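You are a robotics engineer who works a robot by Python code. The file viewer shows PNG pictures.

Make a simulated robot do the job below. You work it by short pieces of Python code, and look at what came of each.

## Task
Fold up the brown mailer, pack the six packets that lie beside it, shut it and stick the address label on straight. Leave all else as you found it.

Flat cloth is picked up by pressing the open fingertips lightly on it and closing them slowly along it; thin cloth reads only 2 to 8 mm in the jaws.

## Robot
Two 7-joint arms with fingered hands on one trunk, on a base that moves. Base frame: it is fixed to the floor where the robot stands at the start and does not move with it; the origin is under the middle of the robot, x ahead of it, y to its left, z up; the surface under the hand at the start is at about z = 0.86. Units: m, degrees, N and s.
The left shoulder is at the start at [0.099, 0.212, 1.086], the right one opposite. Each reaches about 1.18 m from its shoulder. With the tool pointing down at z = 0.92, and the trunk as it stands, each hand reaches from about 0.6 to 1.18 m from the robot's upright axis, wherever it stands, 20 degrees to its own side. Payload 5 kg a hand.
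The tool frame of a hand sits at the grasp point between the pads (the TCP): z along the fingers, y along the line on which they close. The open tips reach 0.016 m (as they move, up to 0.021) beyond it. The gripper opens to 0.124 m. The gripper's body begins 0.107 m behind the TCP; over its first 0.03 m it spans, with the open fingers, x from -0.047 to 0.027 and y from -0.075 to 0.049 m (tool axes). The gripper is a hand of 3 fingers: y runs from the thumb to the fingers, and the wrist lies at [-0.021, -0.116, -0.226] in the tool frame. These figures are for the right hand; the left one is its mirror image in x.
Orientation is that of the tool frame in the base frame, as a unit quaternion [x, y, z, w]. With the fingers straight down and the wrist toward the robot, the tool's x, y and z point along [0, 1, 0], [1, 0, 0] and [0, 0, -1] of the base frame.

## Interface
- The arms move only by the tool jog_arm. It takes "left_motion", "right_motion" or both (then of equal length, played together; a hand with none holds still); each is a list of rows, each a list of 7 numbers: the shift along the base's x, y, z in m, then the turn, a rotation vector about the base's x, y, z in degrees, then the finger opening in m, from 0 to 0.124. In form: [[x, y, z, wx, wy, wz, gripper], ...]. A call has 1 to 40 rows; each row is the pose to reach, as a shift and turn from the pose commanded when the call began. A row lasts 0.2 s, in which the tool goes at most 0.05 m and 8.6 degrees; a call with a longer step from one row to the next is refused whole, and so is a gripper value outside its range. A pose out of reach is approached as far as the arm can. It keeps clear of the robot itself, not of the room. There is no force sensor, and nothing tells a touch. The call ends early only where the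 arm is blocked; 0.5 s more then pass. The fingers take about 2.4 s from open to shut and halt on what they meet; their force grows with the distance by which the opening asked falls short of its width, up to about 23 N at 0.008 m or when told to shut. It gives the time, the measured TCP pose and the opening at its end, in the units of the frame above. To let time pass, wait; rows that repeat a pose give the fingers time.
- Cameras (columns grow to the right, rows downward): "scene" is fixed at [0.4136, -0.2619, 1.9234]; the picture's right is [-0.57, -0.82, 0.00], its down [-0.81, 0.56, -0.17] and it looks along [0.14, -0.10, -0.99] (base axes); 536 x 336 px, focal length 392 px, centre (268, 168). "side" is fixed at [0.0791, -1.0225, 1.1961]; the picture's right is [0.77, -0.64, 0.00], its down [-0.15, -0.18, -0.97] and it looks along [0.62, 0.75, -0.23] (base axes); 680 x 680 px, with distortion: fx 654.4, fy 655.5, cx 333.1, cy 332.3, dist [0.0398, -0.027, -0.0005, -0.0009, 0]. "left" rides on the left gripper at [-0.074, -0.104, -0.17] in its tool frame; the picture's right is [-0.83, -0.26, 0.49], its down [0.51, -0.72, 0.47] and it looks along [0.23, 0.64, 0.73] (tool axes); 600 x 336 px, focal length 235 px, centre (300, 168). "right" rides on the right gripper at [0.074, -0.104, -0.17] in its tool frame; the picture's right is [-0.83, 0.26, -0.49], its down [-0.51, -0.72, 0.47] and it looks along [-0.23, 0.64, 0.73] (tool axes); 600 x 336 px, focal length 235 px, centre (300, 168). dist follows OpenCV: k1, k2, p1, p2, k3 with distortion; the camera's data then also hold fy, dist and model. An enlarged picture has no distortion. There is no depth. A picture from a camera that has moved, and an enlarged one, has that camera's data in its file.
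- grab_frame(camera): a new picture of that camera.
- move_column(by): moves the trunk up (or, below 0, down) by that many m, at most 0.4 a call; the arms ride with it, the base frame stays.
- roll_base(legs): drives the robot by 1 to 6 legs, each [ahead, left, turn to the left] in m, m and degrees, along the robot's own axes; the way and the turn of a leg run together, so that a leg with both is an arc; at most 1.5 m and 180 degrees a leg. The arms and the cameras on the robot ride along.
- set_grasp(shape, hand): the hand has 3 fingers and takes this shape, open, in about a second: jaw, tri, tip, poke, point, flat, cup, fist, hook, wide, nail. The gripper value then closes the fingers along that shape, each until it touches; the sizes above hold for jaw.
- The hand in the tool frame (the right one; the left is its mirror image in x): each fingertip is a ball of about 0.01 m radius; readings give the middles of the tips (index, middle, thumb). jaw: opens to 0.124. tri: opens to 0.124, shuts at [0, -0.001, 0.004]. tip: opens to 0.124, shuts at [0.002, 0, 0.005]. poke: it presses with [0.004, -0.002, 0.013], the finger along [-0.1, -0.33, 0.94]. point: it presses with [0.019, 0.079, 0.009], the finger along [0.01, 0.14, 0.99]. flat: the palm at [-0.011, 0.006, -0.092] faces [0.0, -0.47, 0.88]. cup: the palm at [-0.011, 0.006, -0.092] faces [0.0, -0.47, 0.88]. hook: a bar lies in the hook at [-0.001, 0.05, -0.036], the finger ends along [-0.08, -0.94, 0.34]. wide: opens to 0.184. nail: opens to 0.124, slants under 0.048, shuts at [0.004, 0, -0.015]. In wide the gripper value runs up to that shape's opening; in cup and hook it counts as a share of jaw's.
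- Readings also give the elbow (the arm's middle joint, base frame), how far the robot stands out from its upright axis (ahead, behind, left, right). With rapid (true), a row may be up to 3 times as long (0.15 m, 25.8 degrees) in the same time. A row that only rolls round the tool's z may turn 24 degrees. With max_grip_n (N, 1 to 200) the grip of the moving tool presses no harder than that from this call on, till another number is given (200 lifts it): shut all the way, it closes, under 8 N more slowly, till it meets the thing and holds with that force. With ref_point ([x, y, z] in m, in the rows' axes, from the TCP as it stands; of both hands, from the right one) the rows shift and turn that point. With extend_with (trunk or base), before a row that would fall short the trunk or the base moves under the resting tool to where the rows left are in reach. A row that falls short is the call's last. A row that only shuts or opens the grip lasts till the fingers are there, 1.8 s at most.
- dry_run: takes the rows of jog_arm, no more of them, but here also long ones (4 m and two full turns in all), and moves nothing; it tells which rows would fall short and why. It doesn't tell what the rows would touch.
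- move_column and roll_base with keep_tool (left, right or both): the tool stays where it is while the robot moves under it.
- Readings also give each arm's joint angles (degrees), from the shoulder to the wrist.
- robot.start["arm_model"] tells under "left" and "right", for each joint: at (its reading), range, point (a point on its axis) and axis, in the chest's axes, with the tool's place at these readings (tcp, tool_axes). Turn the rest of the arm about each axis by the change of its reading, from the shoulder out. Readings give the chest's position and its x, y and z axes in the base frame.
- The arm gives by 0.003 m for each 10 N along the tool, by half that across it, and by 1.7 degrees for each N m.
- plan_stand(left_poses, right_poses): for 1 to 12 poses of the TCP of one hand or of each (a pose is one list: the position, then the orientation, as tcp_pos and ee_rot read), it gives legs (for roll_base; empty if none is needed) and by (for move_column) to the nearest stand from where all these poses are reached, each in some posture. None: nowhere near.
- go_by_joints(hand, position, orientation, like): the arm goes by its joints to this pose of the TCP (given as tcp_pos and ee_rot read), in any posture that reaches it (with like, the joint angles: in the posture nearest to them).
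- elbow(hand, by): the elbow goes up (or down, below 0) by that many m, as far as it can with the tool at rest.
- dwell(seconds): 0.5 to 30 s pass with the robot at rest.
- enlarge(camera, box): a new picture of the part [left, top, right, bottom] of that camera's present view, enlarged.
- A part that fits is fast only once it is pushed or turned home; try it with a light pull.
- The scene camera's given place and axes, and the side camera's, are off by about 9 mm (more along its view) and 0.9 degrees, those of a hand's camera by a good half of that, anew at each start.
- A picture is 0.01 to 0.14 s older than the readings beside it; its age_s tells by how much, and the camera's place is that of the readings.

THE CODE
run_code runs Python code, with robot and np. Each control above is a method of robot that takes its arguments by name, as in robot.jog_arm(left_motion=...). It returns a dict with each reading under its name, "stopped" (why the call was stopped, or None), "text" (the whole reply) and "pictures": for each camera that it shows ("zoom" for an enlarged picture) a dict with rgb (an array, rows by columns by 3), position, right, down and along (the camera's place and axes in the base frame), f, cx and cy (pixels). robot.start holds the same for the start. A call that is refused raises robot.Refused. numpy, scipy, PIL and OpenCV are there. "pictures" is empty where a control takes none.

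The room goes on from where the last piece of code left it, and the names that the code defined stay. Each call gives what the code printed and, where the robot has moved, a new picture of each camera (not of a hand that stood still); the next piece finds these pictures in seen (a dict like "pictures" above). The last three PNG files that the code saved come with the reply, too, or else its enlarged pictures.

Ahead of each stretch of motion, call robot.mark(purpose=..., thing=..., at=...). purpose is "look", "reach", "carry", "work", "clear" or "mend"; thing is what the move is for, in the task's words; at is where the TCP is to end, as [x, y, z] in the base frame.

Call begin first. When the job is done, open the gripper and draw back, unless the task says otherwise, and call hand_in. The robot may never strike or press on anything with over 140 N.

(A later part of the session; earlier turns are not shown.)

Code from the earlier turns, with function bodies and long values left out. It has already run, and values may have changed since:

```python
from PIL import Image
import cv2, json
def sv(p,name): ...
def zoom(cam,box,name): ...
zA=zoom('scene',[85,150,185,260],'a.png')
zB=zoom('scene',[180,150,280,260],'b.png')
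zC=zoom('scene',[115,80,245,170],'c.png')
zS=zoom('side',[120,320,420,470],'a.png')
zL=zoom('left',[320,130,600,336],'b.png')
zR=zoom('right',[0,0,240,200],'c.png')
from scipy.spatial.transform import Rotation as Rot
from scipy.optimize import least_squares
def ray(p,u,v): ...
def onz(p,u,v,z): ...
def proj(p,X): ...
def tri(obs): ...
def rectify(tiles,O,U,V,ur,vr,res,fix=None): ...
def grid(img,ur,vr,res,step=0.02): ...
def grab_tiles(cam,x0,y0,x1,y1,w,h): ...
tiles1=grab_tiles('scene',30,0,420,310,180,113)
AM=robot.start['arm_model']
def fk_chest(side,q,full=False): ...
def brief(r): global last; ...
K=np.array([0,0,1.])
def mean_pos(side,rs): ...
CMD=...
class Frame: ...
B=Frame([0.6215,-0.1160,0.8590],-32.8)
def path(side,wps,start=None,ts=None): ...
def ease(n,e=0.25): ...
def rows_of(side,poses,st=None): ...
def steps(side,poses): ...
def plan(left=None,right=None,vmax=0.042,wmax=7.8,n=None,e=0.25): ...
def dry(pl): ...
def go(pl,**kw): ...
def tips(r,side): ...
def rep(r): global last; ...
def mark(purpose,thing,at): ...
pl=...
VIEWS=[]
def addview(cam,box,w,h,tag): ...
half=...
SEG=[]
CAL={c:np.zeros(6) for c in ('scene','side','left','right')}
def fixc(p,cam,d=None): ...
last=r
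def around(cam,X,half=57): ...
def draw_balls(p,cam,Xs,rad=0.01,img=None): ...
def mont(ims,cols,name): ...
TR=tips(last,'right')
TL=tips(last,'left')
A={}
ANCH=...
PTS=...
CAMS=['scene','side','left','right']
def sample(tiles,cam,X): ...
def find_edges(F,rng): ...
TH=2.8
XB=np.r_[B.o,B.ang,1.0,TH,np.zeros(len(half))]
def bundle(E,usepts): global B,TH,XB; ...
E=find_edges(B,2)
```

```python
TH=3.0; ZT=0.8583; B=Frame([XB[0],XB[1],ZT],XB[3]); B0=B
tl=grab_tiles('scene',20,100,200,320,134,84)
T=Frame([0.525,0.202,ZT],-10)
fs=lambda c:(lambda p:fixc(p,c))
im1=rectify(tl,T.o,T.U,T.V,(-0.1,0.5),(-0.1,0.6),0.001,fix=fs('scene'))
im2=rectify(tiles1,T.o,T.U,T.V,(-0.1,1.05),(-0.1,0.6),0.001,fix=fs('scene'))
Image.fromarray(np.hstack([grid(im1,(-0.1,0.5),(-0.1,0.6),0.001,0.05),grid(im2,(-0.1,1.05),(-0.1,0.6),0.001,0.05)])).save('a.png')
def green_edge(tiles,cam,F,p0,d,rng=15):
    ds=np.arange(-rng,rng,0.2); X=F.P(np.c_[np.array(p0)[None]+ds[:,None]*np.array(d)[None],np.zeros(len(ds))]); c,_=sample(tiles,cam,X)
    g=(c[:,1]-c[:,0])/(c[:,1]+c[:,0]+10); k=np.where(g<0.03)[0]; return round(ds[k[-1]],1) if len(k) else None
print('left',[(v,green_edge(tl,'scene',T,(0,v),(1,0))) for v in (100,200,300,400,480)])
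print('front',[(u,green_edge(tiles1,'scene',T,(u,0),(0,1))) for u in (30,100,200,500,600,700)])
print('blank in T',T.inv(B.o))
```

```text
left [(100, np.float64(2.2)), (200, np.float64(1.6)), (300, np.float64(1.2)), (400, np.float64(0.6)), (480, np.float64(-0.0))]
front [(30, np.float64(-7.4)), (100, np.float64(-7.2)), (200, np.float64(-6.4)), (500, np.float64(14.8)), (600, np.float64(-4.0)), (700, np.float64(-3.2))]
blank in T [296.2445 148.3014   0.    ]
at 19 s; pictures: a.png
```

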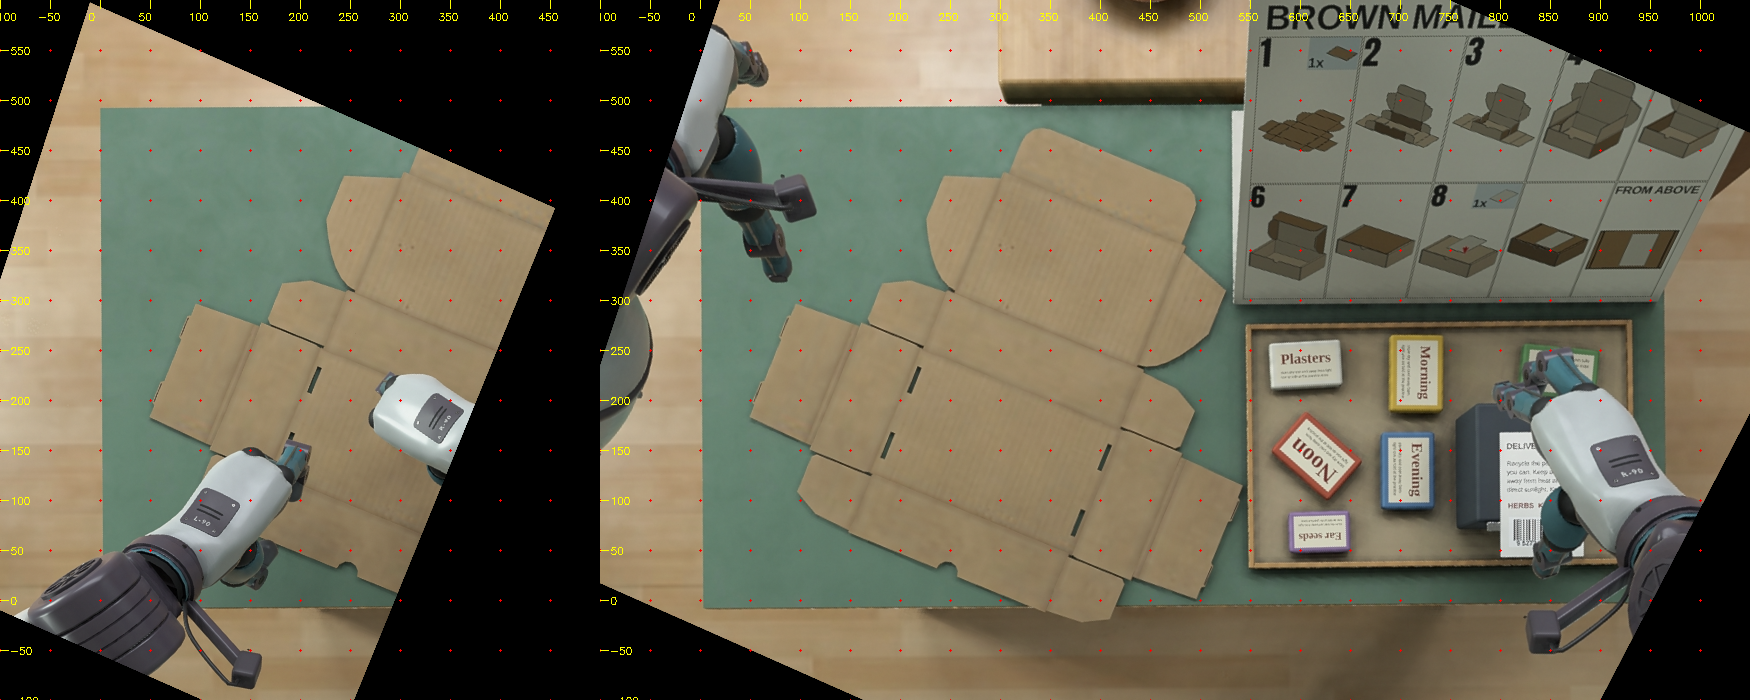

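```python
T=Frame(T.P(2.9,-7.7,0),-9.66)
def Rh(F,yaw,pitch=0,roll=0): return F.R(yaw,pitch,roll)
Rr=B.R(90,1.0,-2.0)
tt=np.array([[9.5,71,4],[-15.7,72.3,5.4],[0.8,-72.2,2.0]])
print((Rr.apply(tt)@B.M).round(1))
pl=plan(right=path('right',[(B.P(61,-6,30),Rr,0.124),(B.P(62,-8,20),Rr,0.124)],ts=[7,9]),n=9)
mark('reach','brown mailer',B.P(62,-8,15))
r=go(pl)
```

```text
[[-71.1  -9.4  -3.1]
 [-72.4  15.8  -3.6]
 [ 72.2  -0.7  -3.3]]
t 21.7 stopped None
  left tcp [ -66.7 -107.2   42.3] err [0.2 1.2 1.6] [-0.2 -0.3  0.3] g 0.0397 q [60.8, 39.7, -68.6, 121.7, 32.7, -70.6, 42.9]
     tips(box) [[-62.9, -77.2, 57.4], [-80.1, -110.9, 98.8], [-63.9, -137.5, 59.7]] tool [[-3.6, 30.0, -15.2], [13.1, -3.9, -56.6], [-3.0, -30.3, -17.3]]
  right tcp [62.  -7.7 19.5] err [ 0.   0.3 -0.5] [-0.  -0.1 -0. ] g 0.1164 q [-52.6, 140.2, 24.8, 115.6, -2.6, -8.0, 94.2]
     tips(box) [[-9.4, -16.6, 16.9], [-8.9, 9.0, 17.0], [134.0, -7.6, 16.3]] tool [[9.0, 71.4, 3.5], [-16.6, 70.9, 4.2], [0.0, -72.0, 2.0]]
at 22 s; pictures: scene, right, side
```

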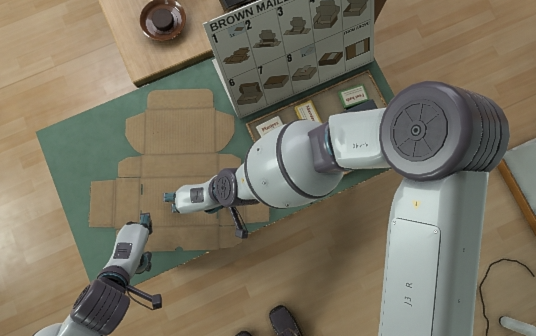

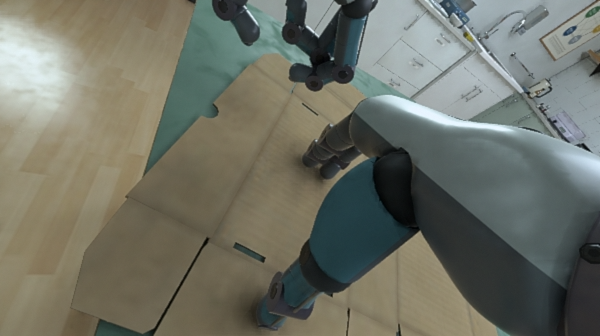

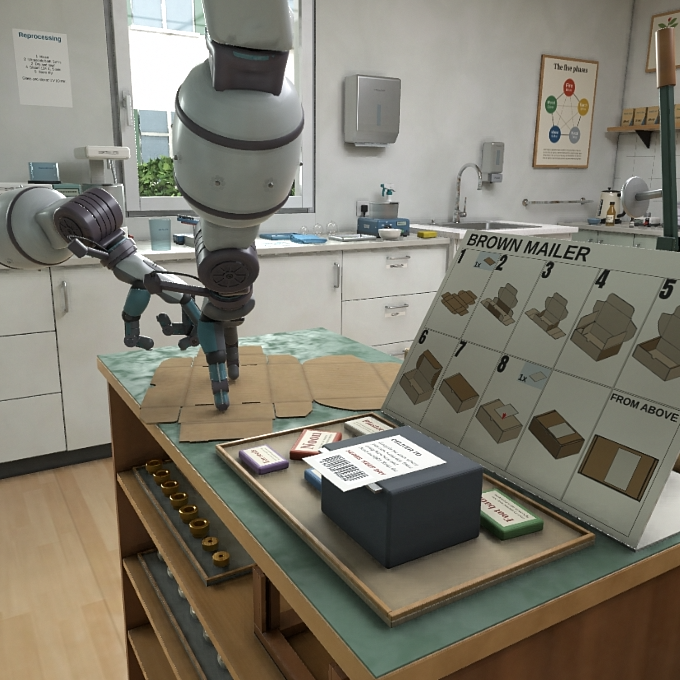

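```python
r=go(plan(right=path('right',[(B.P(62,-8,14.0),Rr,0.124)]),n=2))
```

```text
t 24.5 stopped None
  left tcp [ -67.7 -109.2   42.8] err [-0.8 -0.8  2.1] [-0.1 -0.2  0.2] g 0.0397 q [60.8, 39.7, -68.6, 121.7, 32.7, -70.6, 42.9]
     tips(box) [[-63.9, -79.2, 58.0], [-81.0, -112.8, 99.4], [-65.0, -139.5, 60.2]] tool [[-3.6, 30.0, -15.2], [13.1, -3.9, -56.6], [-3.0, -30.3, -17.3]]
  right tcp [61.9 -8.6 17.9] err [-0.1 -0.6  3.9] [ 0.1  0.4 -0. ] g 0.1157 q [-53.4, 139.6, 25.5, 115.5, -3.0, -8.2, 93.8]
     tips(box) [[-9.6, -17.5, 15.9], [-8.6, 6.6, 16.6], [133.8, -8.5, 14.1]] tool [[9.0, 71.4, 3.5], [-15.1, 70.4, 3.6], [0.0, -72.0, 2.0]]
at 25 s; pictures: scene, side
```

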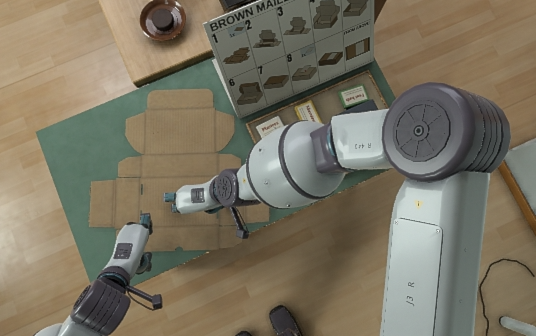

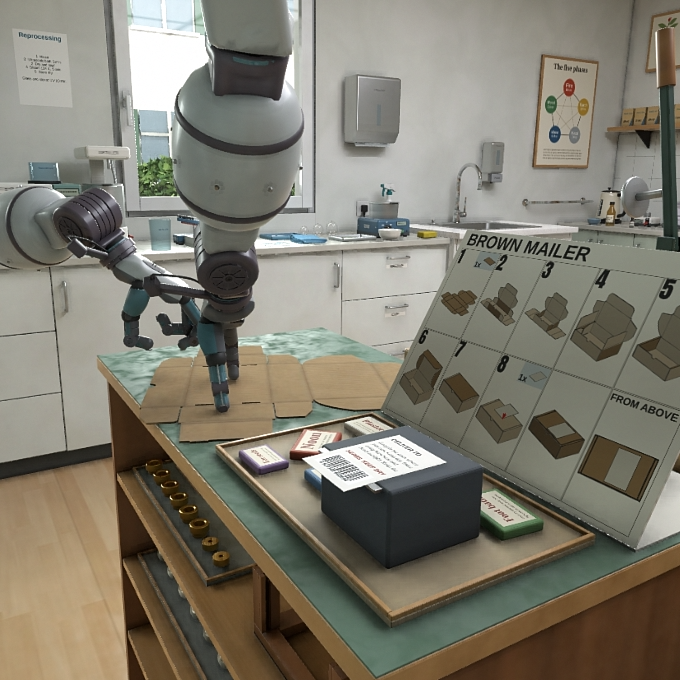

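```python
TR=tips(last,'right')
p1=around('side',TR.mean(0)); p2=around('right',TR[0],50); p3=around('left',TR[0],50); p4=around('left',TR[2],50)
Image.fromarray(draw_balls(p1,'side',TR)).save('a.png')
mont([draw_balls(p2,'right',TR),draw_balls(p3,'left',TR),draw_balls(p4,'left',TR)],2,'b.png')
```

```text
at 27 s; pictures: a.png, b.png
```

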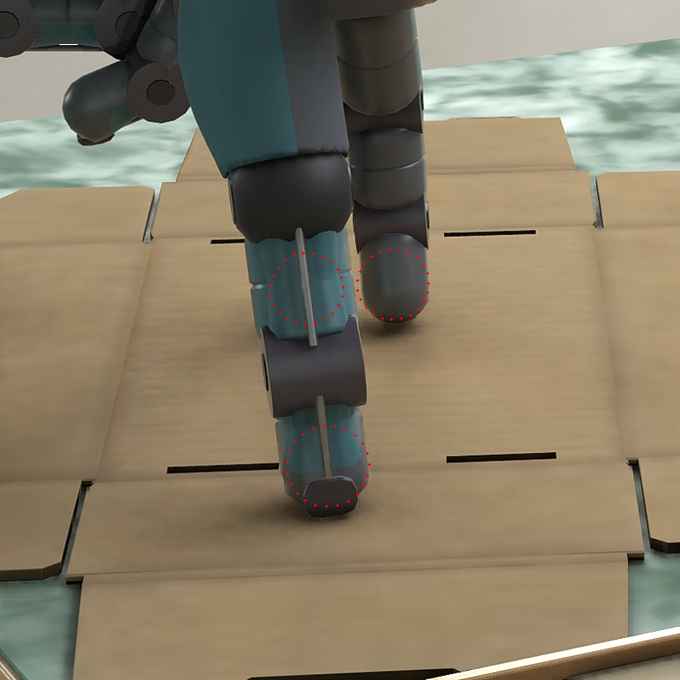

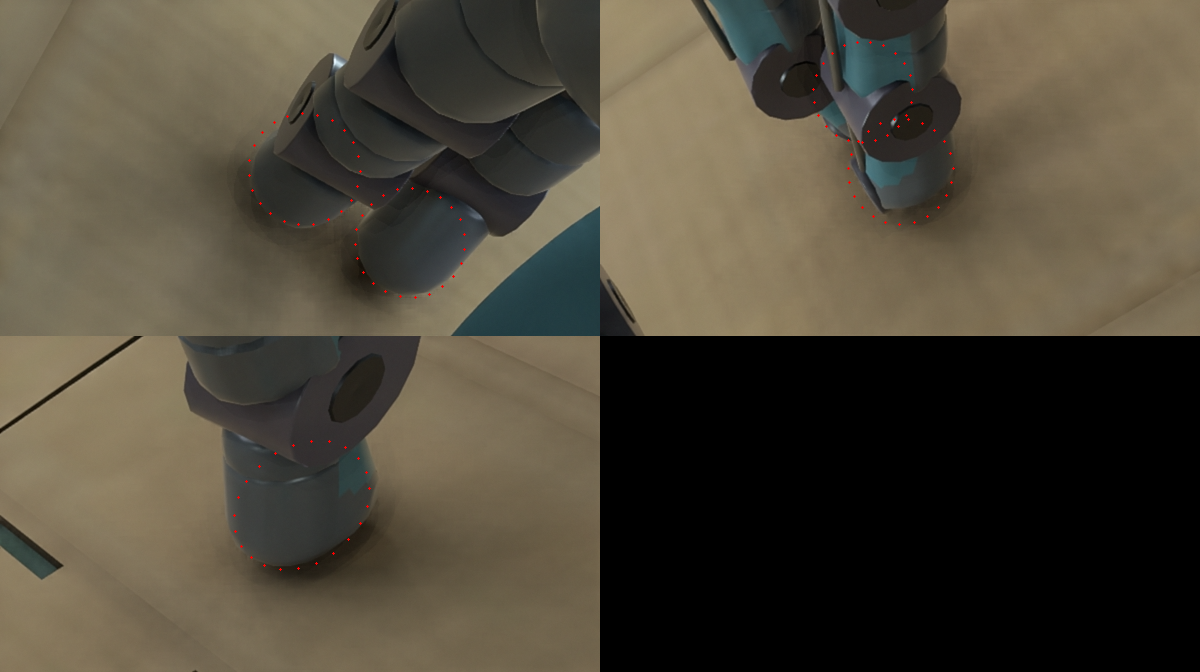

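```python
B1=Frame(T.P(80,103,0),T.ang)
def at_tip(F,tipbox,R,tip_tool): return F.P(tipbox)-R.apply(np.array(tip_tool)/1000.)
LT=np.array([-3.0,-30.3,-17.3])
def blend(Fa,Fb,s): return Frame(Fa.o+(Fb.o-Fa.o)*s,Fa.ang+(Fb.ang-Fa.ang)*s)
def fR(s):
    F=blend(B0,B1,s); return F.P(62,-8,14.0+min(1,s*8)*0.8),F.R(90,1.0+0.5*min(1,s*8),-2.0),0.124
l0=B0.inv(CMD['left'][0]+CMD['left'][1].apply(LT/1000))
def fL(s):
    F=blend(B0,B1,s); R=F.R(0,38*s); return at_tip(F,l0+(np.array([-75,-155,30])-l0)*s,R,LT),R,0.04
pl=plan(left=fL,right=fR,vmax=0.02); dry(pl)
def arc_front(th,rad=52,u=-75):
    t=np.radians(th); return np.array([u,-67-rad*np.cos(t)-11.5*np.sin(t),1.5+rad*np.sin(t)-11.5*np.cos(t)])
w=[(at_tip(B1,(-75,-155,30),B1.R(0,38),LT),B1.R(0,38),0.04),(at_tip(B1,(-75,-150,-16),B1.R(0,38),LT),B1.R(0,38),0.04)]
w+=[(at_tip(B1,arc_front(th),B1.R(0,38-th/3),LT),B1.R(0,38-th/3),0.04) for th in (0,30,60,90,115)]
dry({'left':w})
```

```text
13 rows: right hand would fall short: row 10, 11, 12, 13 (row 10: joint 1, 2 at its end (1 is at the shoulder); short by 0.014 m and 1.0 degrees; another posture of the arm reaches the last pose; with extend_with the robot looks for a place from which the rows are in reach)
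left fingertips at the last pose, as now bent (base frame): [[0.513, 0.196, 0.924], [0.464, 0.221, 0.936], [0.465, 0.205, 0.889]]
right fingertips at the last pose, as now bent (base frame): [[0.59, 0.116, 0.871], [0.615, 0.113, 0.871], [0.574, -0.024, 0.869]]
7 rows: every row is in reach
left fingertips at the last pose, as now bent (base frame): [[0.622, 0.177, 0.91], [0.592, 0.199, 0.952], [0.563, 0.188, 0.912]]
at 29 s; pictures: scene, right, side
```

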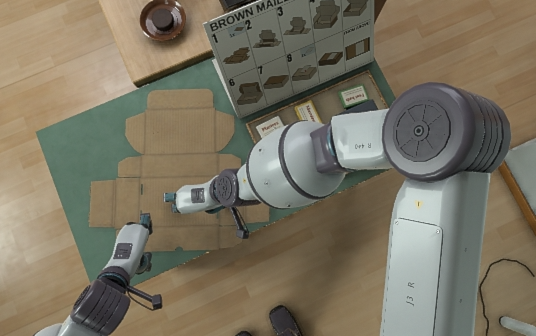

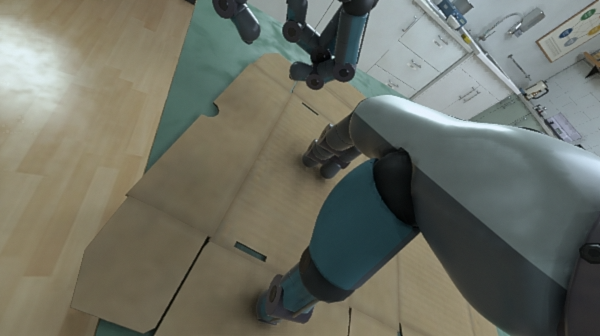

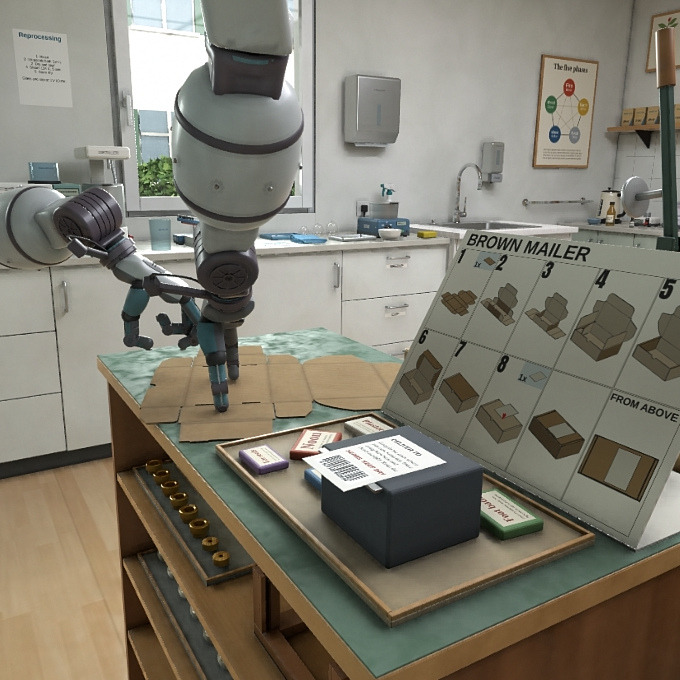

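```python
def rotm(a,t): return Rot.from_rotvec(a*t).as_matrix()
def sp1(a,p,q):
    p=p-a*(a@p); q=q-a*(a@q); return np.arctan2(a@np.cross(p,q),p@q)
def dec3(a1,a2,a3,R):
    p=a3; q=R@a3; c=a1@a2
    al=(c*(a2@p)-a1@q)/(c*c-1); be=(c*(a1@q)-a2@p)/(c*c-1); n=np.cross(a1,a2)
    g2=(1-al*al-be*be-2*al*be*c)/(n@n); out=[]
    if g2<0: return out
    for g in (np.sqrt(g2),-np.sqrt(g2)):
        z=al*a1+be*a2+g*n; t2=sp1(a2,p,z); t1=sp1(a1,z,q)
        R3=(rotm(a1,t1)@rotm(a2,t2)).T@R; x=np.cross(a3,a2); out.append(np.array([t1,t2,sp1(a3,x,R3@x)]))
    return out
def ik_all(side,P,R,chest,nsw=48):
    m=AM[side]; ax=np.array(m['axis']); ax/=np.linalg.norm(ax,axis=1)[:,None]; pt=np.array(m['point']); q0=np.array(m['at']); rg=np.array(m['range'])
    Cp,Ca=chest; P=Ca.T@(P-Cp); R=Ca.T@R.as_matrix(); R0=np.array(m['tool_axes']).T; S=pt[1]; W0=pt[5]
    dR=R@R0.T; W=P+dR@(W0-np.array(m['tcp'])); D=np.linalg.norm(W-S)
    ts=np.radians(np.linspace(rg[3,0],rg[3,1],143)-q0[3]); Ws=pt[3]+Rot.from_rotvec(ts[:,None]*ax[3]).apply(W0-pt[3]); ds=np.linalg.norm(Ws-S,axis=1)
    i0=np.argmax(ds)
    if D>ds[i0] or D<ds[-1]: return []
    t4=np.interp(D,ds[i0:][::-1],ts[i0:][::-1]); R4=rotm(ax[3],t4); w=pt[3]+R4@(W0-pt[3])-S; d=(W-S)/D
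    Ra=Rot.align_vectors([d],[w/np.linalg.norm(w)])[0].as_matrix(); out=[]
    for sw in np.linspace(-np.pi,np.pi,nsw,endpoint=False):
        R3=rotm(d,sw)@Ra
        for a in dec3(ax[0],ax[1],ax[2],R3):
            for b in dec3(ax[4],ax[5],ax[6],(R3@R4).T@dR):
                q=q0+np.degrees(np.r_[a,t4,b]); q=(q+180)%360-180
                mg=np.minimum(q-rg[:,0],rg[:,1]-q).min()
                if mg>0: out.append((mg,q,Cp+Ca@(S+R3@(pt[3]-S))))
    return out
def chest_now(dx=0,dy=0,dth=0,r=None):
    r=r or last; Cp=np.array(r['chest position']); Ca=np.array(r['chest axes']).T; o=np.r_[r['robot x, y, heading'][:2],0]; Z=rotm(K,np.radians(dth))
    return o+Z@(Cp-o)+[dx,dy,0],Z@Ca
def best(side,P,R,chest,flip=None):
    s=[x for x in ik_all(side,P,R,chest) if (flip is None or (x[1][1]>90)==flip) and x[2][2]>1.05]
    if not s: return 'none'
    mg,q,e=max(s,key=lambda x:x[0]); return '%2.0f %s el %s'%(mg,q.round(0).astype(int).tolist(),e.round(2).tolist())
print(last['chest position'],last['right_elbow'],last['left_elbow'])
def Rz(F,zdir,ydir):
    z=F.M@np.array(zdir,float); z/=np.linalg.norm(z); y=F.M@np.array(ydir,float); y=y-z*(z@y); y/=np.linalg.norm(y)
    return Rot.from_matrix(np.array([np.cross(y,z),y,z]).T)
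B2=Frame(T.P(270,105,0),T.ang-22)
RP={'hold1':(B1.P(62,-8,15),B1.R(90)),'hold1b':(B1.P(50,-60,15),B1.R(0)),'ears2':(B2.P(140,0,40),Rz(B2,(-1,0,-.5),(0,1,0))),
    'flap2':(B2.P(190,0,50),B2.R(70,50)),'pinch2':(B2.P(105,0,30),B2.R(90)),'pack':(T.P(600,150,20),T.R(45)),'pack2':(T.P(850,240,20),T.R(0)),'place':(B2.P(0,0,20),B2.R(90)),'label':(T.P(840,50,75),T.R(0,60))}
LP={'front':(w[2][0],w[2][1]),'back0':(B1.P(-95,110,5),Rz(B1,(1,-.15,0),(0,.4,-1))),'back1':(B1.P(-95,40,45),Rz(B1,(1,0,-.3),(0,1,-.2))),'flap':(B1.P(-190,0,50),B1.R(-90,50)),'pinch':(B1.P(-105,0,30),B1.R(-90)),'pinch2':(B2.P(-105,0,30),B2.R(-90))}
for st in ((0,0,0),(0,0.2,0),(-0.05,0.25,-10),(0,0,15)):
    print('stand',st); c=chest_now(*st)
    for k,(P,R) in RP.items(): print('  R',k,'| flip',best('right',P,R,c,True),'| norm',best('right',P,R,c,False))
    for k,(P,R) in LP.items(): print('  L',k,best('left',P,R,c,False))
```

```text
[0.0147, 0.0005, 1.3477] [0.3957, -0.5111, 1.4476] [0.3218, 0.4922, 1.0807]
stand (0, 0, 0)
  R hold1 | flip none | norm 40 [92, 36, -103, 104, 82, -36, -13] el [0.43, -0.46, 1.24]
  R hold1b | flip none | norm 25 [99, 19, -117, 119, 37, -86, 123] el [0.49, -0.34, 1.28]
  R ears2 | flip none | norm 14 [73, 73, -115, 130, 132, 51, 9] el [0.17, -0.66, 1.24]
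  R flap2 | flip  4 [-62, 129, 1, 123, -83, -79, 154] el [0.34, -0.58, 1.37] | norm 21 [82, 80, -125, 123, 81, 45, -25] el [0.13, -0.68, 1.28]
  R pinch2 | flip 12 [-51, 135, 23, 123, 12, -10, 77] el [0.36, -0.54, 1.46] | norm 21 [99, 64, -115, 123, 63, -30, 10] el [0.27, -0.63, 1.3]
  R pack | flip 27 [-38, 120, 5, 110, 105, 0, -13] el [0.25, -0.62, 1.46] | norm 34 [63, 82, -75, 110, 80, -31, -8] el [0.12, -0.68, 1.28]
  R pack2 | flip 31 [-35, 114, -2, 91, 40, -6, 82] el [0.21, -0.65, 1.44] | norm 53 [50, 85, -60, 91, 66, -31, 28] el [0.09, -0.68, 1.29]
  R place | flip  4 [-59, 143, 36, 115, 34, -14, 61] el [0.42, -0.48, 1.42] | norm 29 [101, 49, -117, 115, 58, -29, 23] el [0.37, -0.55, 1.3]
  R label | flip 33 [54, 97, -108, 111, 101, 79, -18] el [0.01, -0.69, 1.35] | norm 33 [-33, 33, 33, 111, 34, 19, 12] el [-0.24, -0.49, 1.06]
  L front 17 [13, 56, -44, 127, -42, -45, 87] el [0.05, 0.6, 1.06]
  L back0 47 [65, 42, -67, 62, -53, 68, -124] el [0.33, 0.51, 1.11]
  L back1 41 [36, 52, -39, 91, 123, -37, 9] el [0.17, 0.57, 1.06]
  L flap 27 [81, 52, -100, 61, -1, 88, 57] el [0.33, 0.57, 1.2]
  L pinch 50 [74, 53, -75, 94, 106, -65, -70] el [0.31, 0.57, 1.19]
  L pinch2 48 [87, 32, -90, 86, -69, 67, 103] el [0.44, 0.43, 1.21]
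stand (0, 0.2, 0)
  R hold1 | flip  6 [-60, 137, 37, 107, 140, -17, -67] el [0.39, -0.32, 1.41] | norm 37 [90, 56, -101, 107, 99, -39, -41] el [0.32, -0.39, 1.26]
  R hold1b | flip  1 [-63, 146, 38, 129, 28, -68, 129] el [0.44, -0.26, 1.4] | norm 15 [105, 44, -127, 129, 27, -74, 116] el [0.4, -0.32, 1.32]
  R ears2 | flip 26 [-40, 96, -3, 117, -77, -38, -135] el [0.09, -0.49, 1.34] | norm 27 [-38, 83, 3, 117, -80, -25, -140] el [0.01, -0.49, 1.28]
  R flap2 | flip 38 [-27, 96, -18, 106, 59, 56, 6] el [0.08, -0.49, 1.35] | norm 38 [-28, 56, 18, 106, -12, 37, 61] el [-0.12, -0.41, 1.13]
  R pinch2 | flip 28 [-38, 116, 10, 113, -33, 13, 105] el [0.23, -0.44, 1.44] | norm 31 [73, 82, -85, 113, 100, -36, -41] el [0.12, -0.48, 1.29]
  R pack | flip 33 [-33, 108, 2, 89, -13, 24, 93] el [0.17, -0.47, 1.41] | norm 55 [13, 80, -17, 89, 109, -43, -50] el [0.06, -0.48, 1.25]
  R pack2 | flip 11 [-55, 119, -3, 56, -144, -25, -84] el [0.26, -0.43, 1.39] | norm 54 [47, 77, -47, 56, 103, -37, -24] el [0.13, -0.47, 1.24]
  R place | flip 16 [-50, 126, 22, 111, 140, -7, -59] el [0.32, -0.39, 1.44] | norm 33 [92, 70, -105, 111, 91, -31, -25] el [0.22, -0.45, 1.29]
  R label | flip 39 [36, 95, -92, 83, 97, 76, 8] el [0.03, -0.49, 1.35] | norm 41 [-25, 43, 40, 83, 5, 32, 50] el [-0.16, -0.35, 1.07]
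  L front 20 [61, 39, -101, 124, -37, -81, 98] el [0.31, 0.69, 1.06]
  L back0 55 [72, 32, -81, 68, -52, 51, -114] el [0.39, 0.64, 1.12]
  L back1 47 [55, 45, -68, 97, 106, -14, 33] el [0.28, 0.73, 1.08]
  L flap 48 [78, 45, -95, 75, -5, 67, 62] el [0.36, 0.72, 1.17]
  L pinch 49 [73, 36, -73, 95, 92, -64, -51] el [0.39, 0.66, 1.14]
  L pinch2 34 [85, 11, -88, 73, 106, -65, -68] el [0.48, 0.47, 1.18]
stand (-0.05, 0.25, -10)
  R hold1 | flip none | norm 53 [81, 43, -85, 91, 102, -53, -54] el [0.23, -0.32, 1.19]
  R hold1b | flip none | norm 25 [102, 39, -119, 119, 30, -66, 102] el [0.28, -0.31, 1.3]
  R ears2 | flip 10 [-56, 133, 0, 105, -70, -58, -114] el [0.2, -0.36, 1.41] | norm 39 [57, 78, -82, 105, -92, -15, -125] el [-0.04, -0.43, 1.25]
  R flap2 | flip  7 [-59, 126, 2, 93, 77, 73, 9] el [0.16, -0.39, 1.38] | norm 51 [63, 79, -90, 93, 35, 45, 31] el [-0.04, -0.44, 1.26]
  R pinch2 | flip 13 [-53, 129, 26, 98, -17, 23, 92] el [0.18, -0.37, 1.43] | norm 46 [82, 66, -88, 98, 107, -45, -51] el [0.08, -0.42, 1.25]
  R pack | flip 11 [-55, 134, 7, 70, -152, -36, -111] el [0.21, -0.35, 1.42] | norm 60 [61, 63, -53, 70, 104, -55, -55] el [0.06, -0.41, 1.19]
  R pack2 | flip none | norm none
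  R place | flip  8 [-57, 139, 30, 95, -13, 18, 96] el [0.26, -0.32, 1.43] | norm 49 [89, 56, -98, 95, 104, -39, -41] el [0.16, -0.38, 1.26]
  R label | flip none | norm 68 [2, 75, -19, 70, 60, 45, 21] el [-0.13, -0.42, 1.2]
  L front 24 [57, 41, -92, 120, -35, -83, 97] el [0.32, 0.69, 1.05]
  L back0 59 [70, 36, -75, 65, -52, 50, -112] el [0.4, 0.65, 1.11]
  L back1 49 [50, 47, -60, 95, 98, -13, 42] el [0.29, 0.74, 1.07]
  L flap 51 [74, 50, -89, 73, -4, 64, 62] el [0.37, 0.74, 1.17]
  L pinch 53 [76, 41, -76, 91, 96, -59, -50] el [0.41, 0.68, 1.16]
  L pinch2 38 [88, 15, -90, 66, 111, -63, -71] el [0.48, 0.46, 1.2]
stand (0, 0, 15)
  R hold1 | flip  6 [-60, 140, 36, 113, 66, -9, 21] el [0.52, -0.38, 1.41] | norm 31 [100, 52, -116, 113, 75, -27, 0] el [0.49, -0.46, 1.3]
  R hold1b | flip none | norm 19 [107, 29, -128, 125, 38, -85, 136] el [0.56, -0.29, 1.33]
  R ears2 | flip  0 [-66, 122, -1, 133, -50, -86, -143] el [0.44, -0.52, 1.35] | norm 11 [20, 85, -69, 133, 125, 57, 15] el [0.23, -0.65, 1.27]
  R flap2 | flip 18 [-39, 98, -20, 126, -94, -66, 152] el [0.27, -0.64, 1.35] | norm 18 [-46, 53, 16, 126, 39, 22, 3] el [-0.03, -0.63, 1.18]
  R pinch2 | flip 15 [-36, 130, -2, 129, -36, -17, 127] el [0.43, -0.49, 1.51] | norm 15 [64, 84, -81, 129, 58, -32, 11] el [0.27, -0.63, 1.29]
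  R pack | flip 29 [-13, 117, -33, 115, 98, 13, -4] el [0.32, -0.58, 1.51] | norm 29 [-33, 63, 33, 115, 75, -45, -16] el [0.07, -0.65, 1.18]
  R pack2 | flip 44 [70, 103, -95, 95, 65, -16, 41] el [0.15, -0.67, 1.38] | norm 49 [-13, 47, 44, 95, 53, -62, 0] el [0.06, -0.58, 1.06]
  R place | flip 16 [-50, 129, 21, 123, 9, -16, 86] el [0.47, -0.47, 1.44] | norm 21 [93, 70, -109, 123, 51, -32, 27] el [0.38, -0.57, 1.29]
  R label | flip 18 [54, 102, -126, 111, 106, 97, -12] el [0.15, -0.67, 1.39] | norm 26 [-40, 16, 48, 111, 18, 22, 28] el [-0.22, -0.44, 1.07]
  L front 22 [44, 51, -75, 122, -38, -45, 88] el [0.05, 0.6, 1.06]
  L back0 42 [78, 22, -86, 46, -45, 71, -130] el [0.33, 0.46, 1.13]
  L back1 37 [57, 40, -62, 82, 127, -39, 7] el [0.17, 0.56, 1.07]
  L flap 21 [85, 29, -106, 46, -1, 94, 59] el [0.32, 0.52, 1.19]
  L pinch 51 [91, 34, -96, 84, -63, 61, 103] el [0.31, 0.55, 1.24]
  L pinch2 35 [85, 12, -88, 75, 109, -74, -81] el [0.39, 0.4, 1.18]
at 29 s; pictures: none, as the robot has not moved
```

```python
mark('carry','brown mailer',B1.P(62,-8,15))
r=robot.roll_base(legs=[[0,0.23,0]],keep_tool='both'); rep(r); print(r['robot x, y, heading'],r['right_elbow'])
dry(pl)
```

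```text
t 34.5 stopped None
  left tcp [ -67.9 -107.3   42.4] err [-1.1  1.1  1.7] [-0.1 -0.1  0.3] g 0.0397 q [64.2, 11.9, -74.0, 105.9, 24.0, -80.2, 49.5]
     tips(box) [[-64.1, -77.3, 57.6], [-81.1, -111.1, 99.0], [-65.1, -137.6, 59.7]] tool [[-3.6, 30.0, -15.2], [13.1, -3.9, -56.6], [-3.0, -30.3, -17.3]]
  right tcp [61.4 -7.9 18.7] err [-0.6  0.1  4.7] [0.3 0.1 0.2] g 0.1099 q [-44.6, 119.8, 14.8, 104.4, -10.8, 14.9, 84.4]
     tips(box) [[-10.0, -17.1, 16.3], [-10.2, 8.2, 16.4], [129.0, -7.5, 14.8]] tool [[9.0, 71.4, 3.5], [-16.3, 71.5, 4.4], [0.0, -67.6, 2.6]]
[-0.0009, 0.227, 0.0] [0.266, -0.3923, 1.433]
13 rows: every row is in reach
left fingertips at the last pose, as now bent (base frame): [[0.513, 0.195, 0.924], [0.464, 0.221, 0.937], [0.466, 0.204, 0.889]]
right fingertips at the last pose, as now bent (base frame): [[0.59, 0.116, 0.875], [0.615, 0.113, 0.875], [0.577, -0.022, 0.873]]
at 35 s; pictures: scene, side
```

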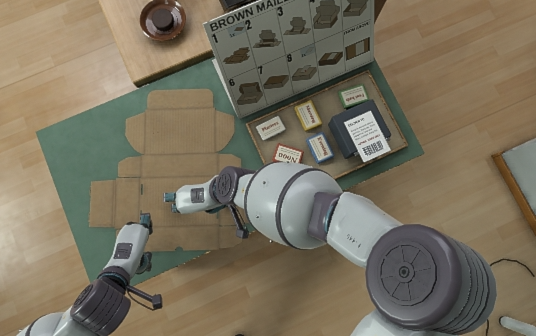

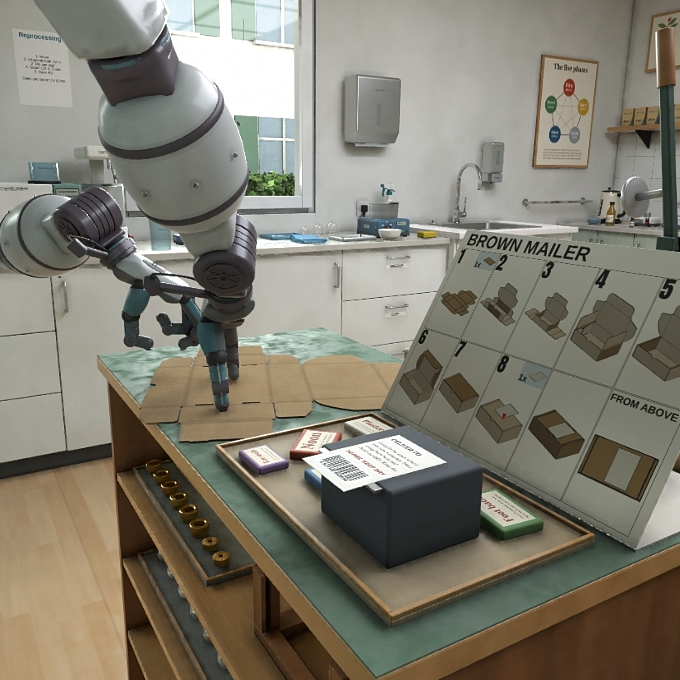

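```python
mark('carry','brown mailer',B1.P(62,-8,15))
pl=plan(left=lambda s:fL(0.3*s),right=lambda s:fR(0.3*s),vmax=0.018)
r=go(pl)
def outline(F):
    return [F.P(np.c_[np.array([a,b]),[3,3]]) for i,a,b in SEG]
def overlay(p,cam,lines,col=(255,0,0),img=None):
    img=np.ascontiguousarray(np.asarray(p['rgb']).astype(np.uint8)).copy() if img is None else img; q=fixc(p,cam)
    for L in lines:
        L=np.array(L); P=np.concatenate([np.linspace(L[i],L[i+1],max(2,int(np.linalg.norm(L[i+1]-L[i])/0.004))) for i in range(len(L)-1)])
        P=P[(P-q['position'])@q['along']>0.02]
        if len(P)==0: continue
        for x in proj(q,P):
            if np.all(np.abs(x)<5000): cv2.circle(img,(int(x[0]),int(x[1])),0 if img.shape[1]<0 else 1,col,-1)
    return img
Fm=blend(B0,B1,0.3)
p=robot.enlarge(camera='scene',box=[0,90,330,297])['pictures']['zoom']
Image.fromarray(overlay(p,'scene',outline(Fm))).save('a.png')
```

```text
t 36.9 stopped None
  left tcp [-110.6 -155.3   37.8] err [-0.2  1.5 -0.8] [ 0.  -0.5 -0. ] g 0.0397 q [57.6, 21.0, -75.3, 117.7, 6.9, -78.2, 59.2]
     tips(box) [[-110.3, -128.6, 58.6], [-122.4, -171.7, 92.4], [-103.9, -187.8, 48.8]] tool [[-3.6, 30.0, -15.2], [13.1, -3.9, -56.6], [-3.0, -30.3, -17.3]]
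  right tcp [  8.2 -39.5  18.7] err [-0.8 -0.1  3.9] [0.1 0.2 0.2] g 0.1141 q [-48.2, 124.3, 18.9, 106.3, -10.4, 14.4, 82.8]
     tips(box) [[-61.7, -57.0, 16.9], [-64.1, -32.8, 17.3], [79.2, -30.4, 14.7]] tool [[9.0, 71.4, 3.5], [-15.3, 70.9, 4.0], [-0.3, -71.7, 2.0]]
at 37 s; pictures: scene, right, left, side, a.png
```

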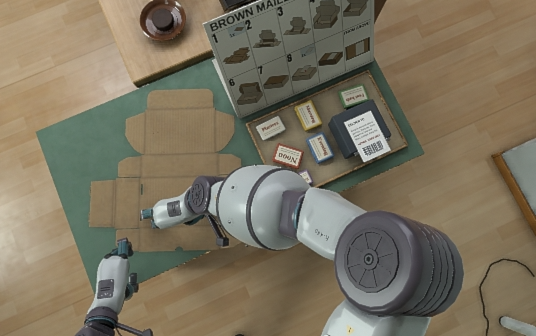

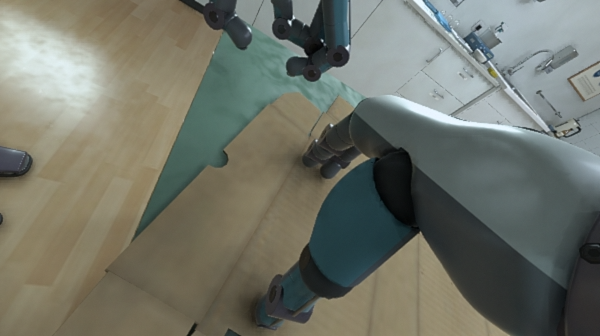

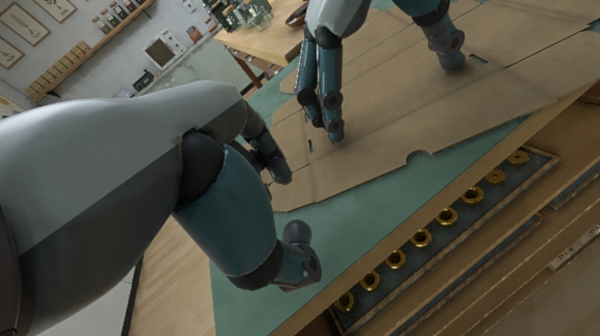

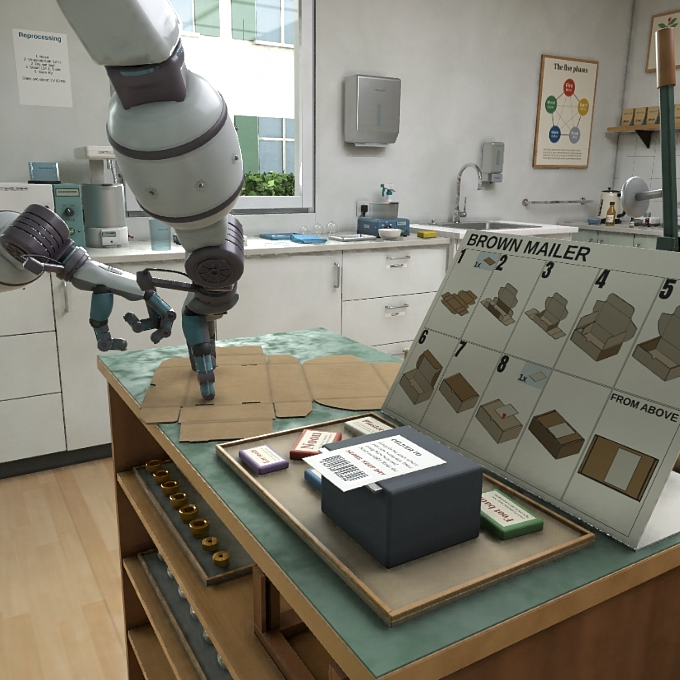

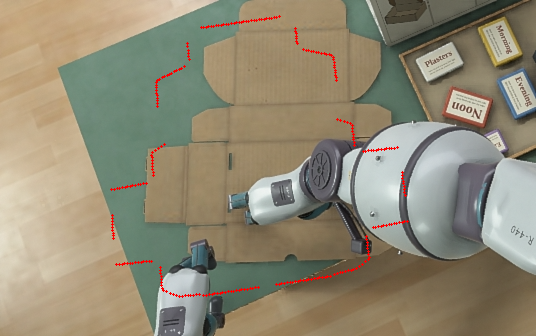

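```python
mark('mend','brown mailer',B0.P(90,-8,0))
r=robot.set_grasp(shape='wide',hand='right'); CMD['right'][2]=0.184; rep(r)
TR=tips(last,'right')
p1=around('side',TR.mean(0),80); p3=around('left',TR[0],60); p4=around('left',TR[2],60)
Image.fromarray(draw_balls(p1,'side',TR)).save('a.png')
mont([draw_balls(p3,'left',TR),draw_balls(p4,'left',TR)],2,'b.png')
```

```text
t 37.9 stopped None
  left tcp [-111.4 -156.1   38.3] err [-0.9  0.7 -0.3] [ 0.  -0.5 -0. ] g 0.0397 q [57.6, 21.1, -75.3, 117.8, 6.9, -78.2, 59.2]
     tips(box) [[-111.1, -129.5, 59.1], [-123.1, -172.6, 92.9], [-104.6, -188.7, 49.3]] tool [[-3.6, 30.0, -15.2], [13.1, -3.9, -56.6], [-3.0, -30.3, -17.3]]
  right tcp [  7.9 -39.7  18.5] err [-1.1 -0.2  3.7] [0.  0.3 0.2] g 0.1821 q [-48.3, 124.2, 19.1, 106.3, -10.4, 14.4, 82.7]
     tips(box) [[-89.3, -61.0, 39.4], [-90.8, -36.6, 38.1], [109.3, -27.8, 34.4]] tool [[8.7, 99.7, -18.2], [-15.7, 98.2, -16.0], [-0.1, -101.5, -19.0]]
at 38 s; pictures: scene, right, side, a.png, b.png
```

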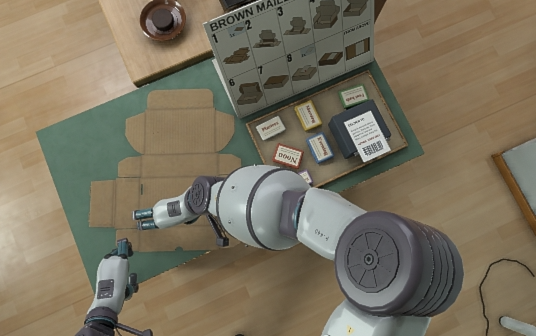

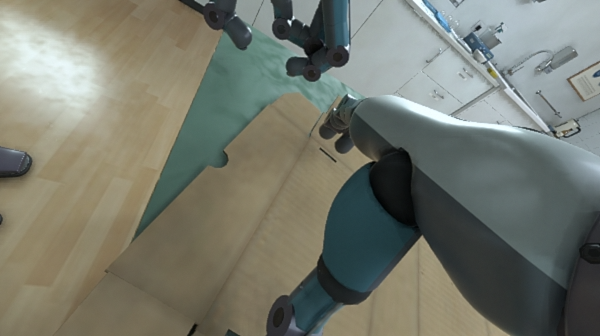

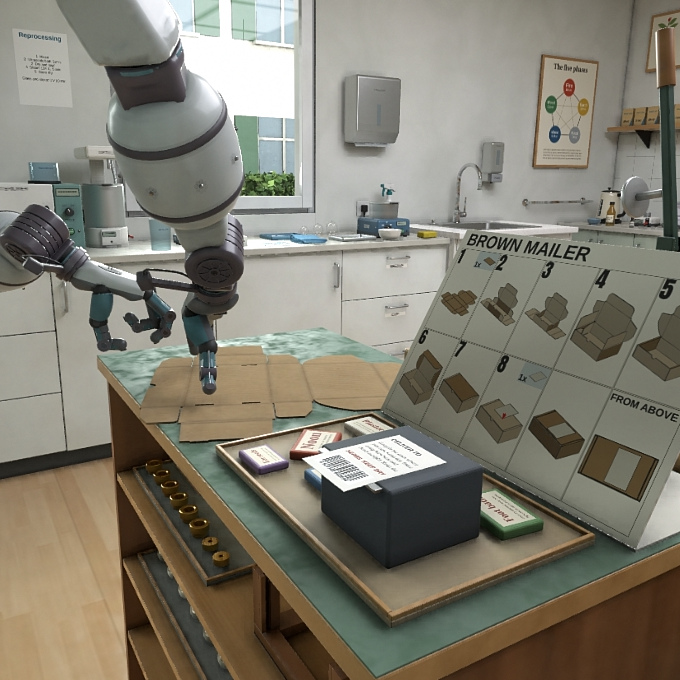

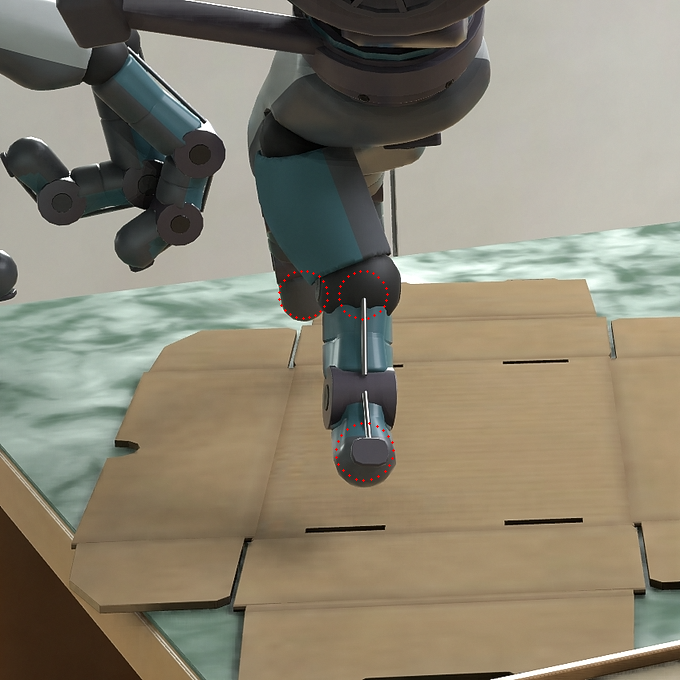

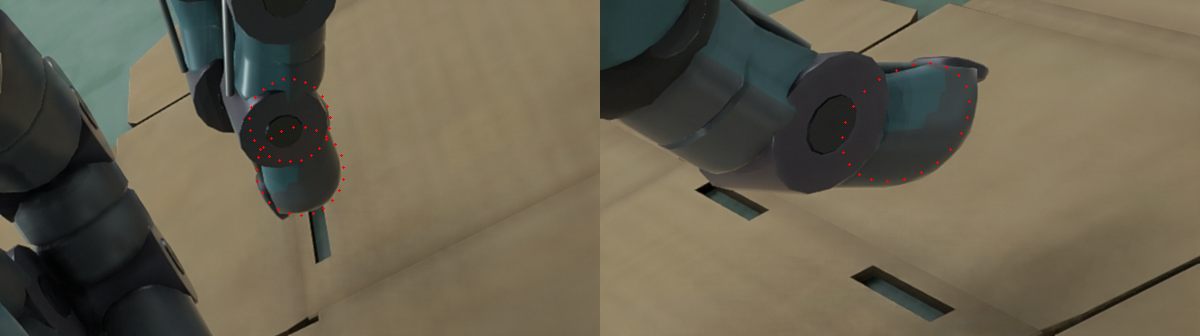

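```python
def rebase(side,rs=None):
    rs=rs or [last]; CMD[side][0]=np.mean([r[side+'_tcp_pos'] for r in rs],0)
CMD['right'][0]=CMD['right'][0]+B.M@np.array([-0.9,-0.1,3.8])/1000
WT=np.array([[8.7,99.7,-18.2],[-15.7,98.2,-16.0],[-0.1,-101.5,-19.0]])
Rr=B0.R(90,0.6,-5.0); print((Rr.apply(WT)@B0.M).round(1))
mark('reach','brown mailer',B0.P(92,-8,-7))
pl=plan(right=path('right',[(B0.P(88,-9,8),Rr,0.184),(B0.P(92,-8,-7.0),Rr,0.184)],ts=[3,5]),n=7)
r=go(pl)
```

```text
[[-99.5 -10.3  18.4]
 [-98.   14.2  18.3]
 [101.7  -1.5  17.9]]
t 39.8 stopped None
  left tcp [-111.6 -156.6   38.3] err [-1.1  0.2 -0.3] [-0.1 -0.5 -0. ] g 0.0397 q [57.6, 21.1, -75.3, 117.7, 6.9, -78.2, 59.2]
     tips(box) [[-111.3, -129.9, 59.1], [-123.3, -173.0, 92.9], [-104.8, -189.1, 49.4]] tool [[-3.6, 30.0, -15.2], [13.1, -3.9, -56.6], [-3.0, -30.3, -17.3]]
  right tcp [91.  -6.9 -4.9] err [-1.   1.1  2.1] [ 0.4 -0.3  0.4] g 0.1838 q [-45.9, 116.9, 13.9, 104.5, -11.5, 12.4, 79.5]
     tips(box) [[-10.0, -18.3, 13.3], [-9.9, 6.5, 16.1], [193.9, -7.9, 14.3]] tool [[8.9, 101.2, -18.5], [-16.1, 101.0, -19.0], [-0.1, -102.7, -19.9]]
at 40 s; pictures: scene, right, side
```

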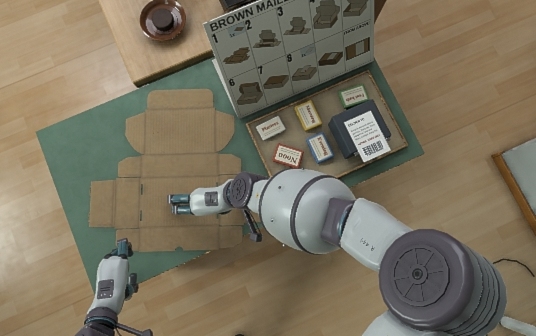

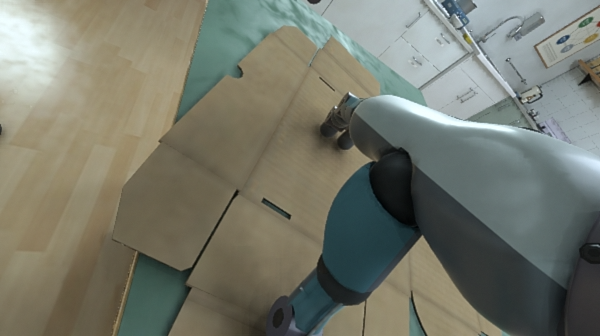

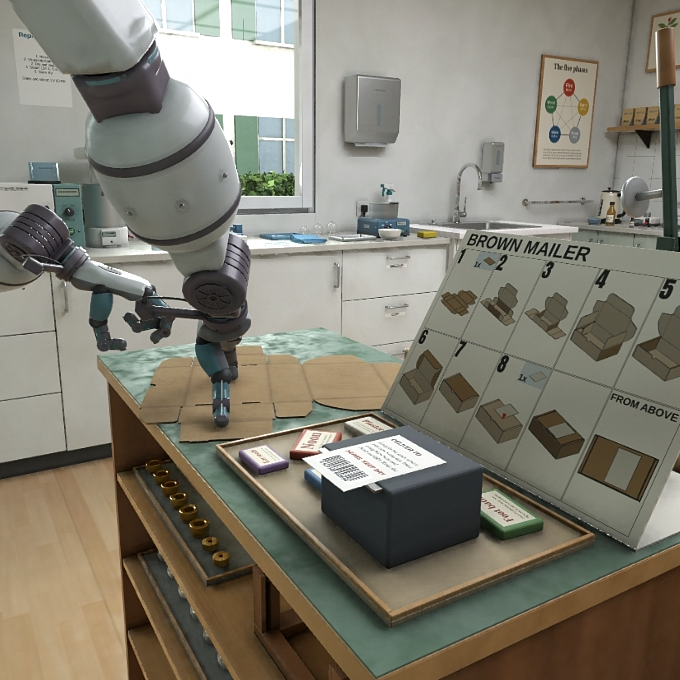

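```python
def fR(s):
    F=blend(B0,B1,s); k=min(1,s*25); return F.P(92,-8,-7.0-1.5*k),F.R(90,0.6,-5.0+1.5*k),0.184
mark('carry','brown mailer',B1.P(92,-8,-7))
pl={'right':[(B0.P(92,-8,-8.5),B0.R(90,0.6,-3.5),0.184)]+[fR(s) for s in (0.04,0.10,0.17,0.24,0.3)]}
r=go(pl)
p=robot.enlarge(camera='scene',box=[0,90,330,297])['pictures']['zoom']
Image.fromarray(overlay(p,'scene',outline(Fm))).save('a.png')
```

```text
t 41.4 stopped None
  left tcp [-111.5 -155.8   38.1] err [-1.   1.  -0.5] [ 0.1 -0.4 -0. ] g 0.0397 q [57.6, 21.0, -75.3, 117.6, 6.9, -78.1, 59.2]
     tips(box) [[-111.1, -129.2, 59.0], [-123.1, -172.3, 92.7], [-104.7, -188.4, 49.1]] tool [[-3.6, 30.0, -15.2], [13.1, -3.9, -56.6], [-3.0, -30.3, -17.3]]
  right tcp [ 39.  -34.9  -5.5] err [0.2 1.  3. ] [ 0.2  0.  -0. ] g 0.1838 q [-49.8, 121.8, 18.0, 105.7, -10.3, 13.1, 78.5]
     tips(box) [[-60.2, -56.8, 13.5], [-63.8, -33.3, 14.3], [143.2, -23.8, 13.4]] tool [[8.9, 101.2, -18.5], [-14.9, 102.1, -17.8], [-0.1, -104.6, -20.0]]
at 41 s; pictures: scene, right, side, a.png
```

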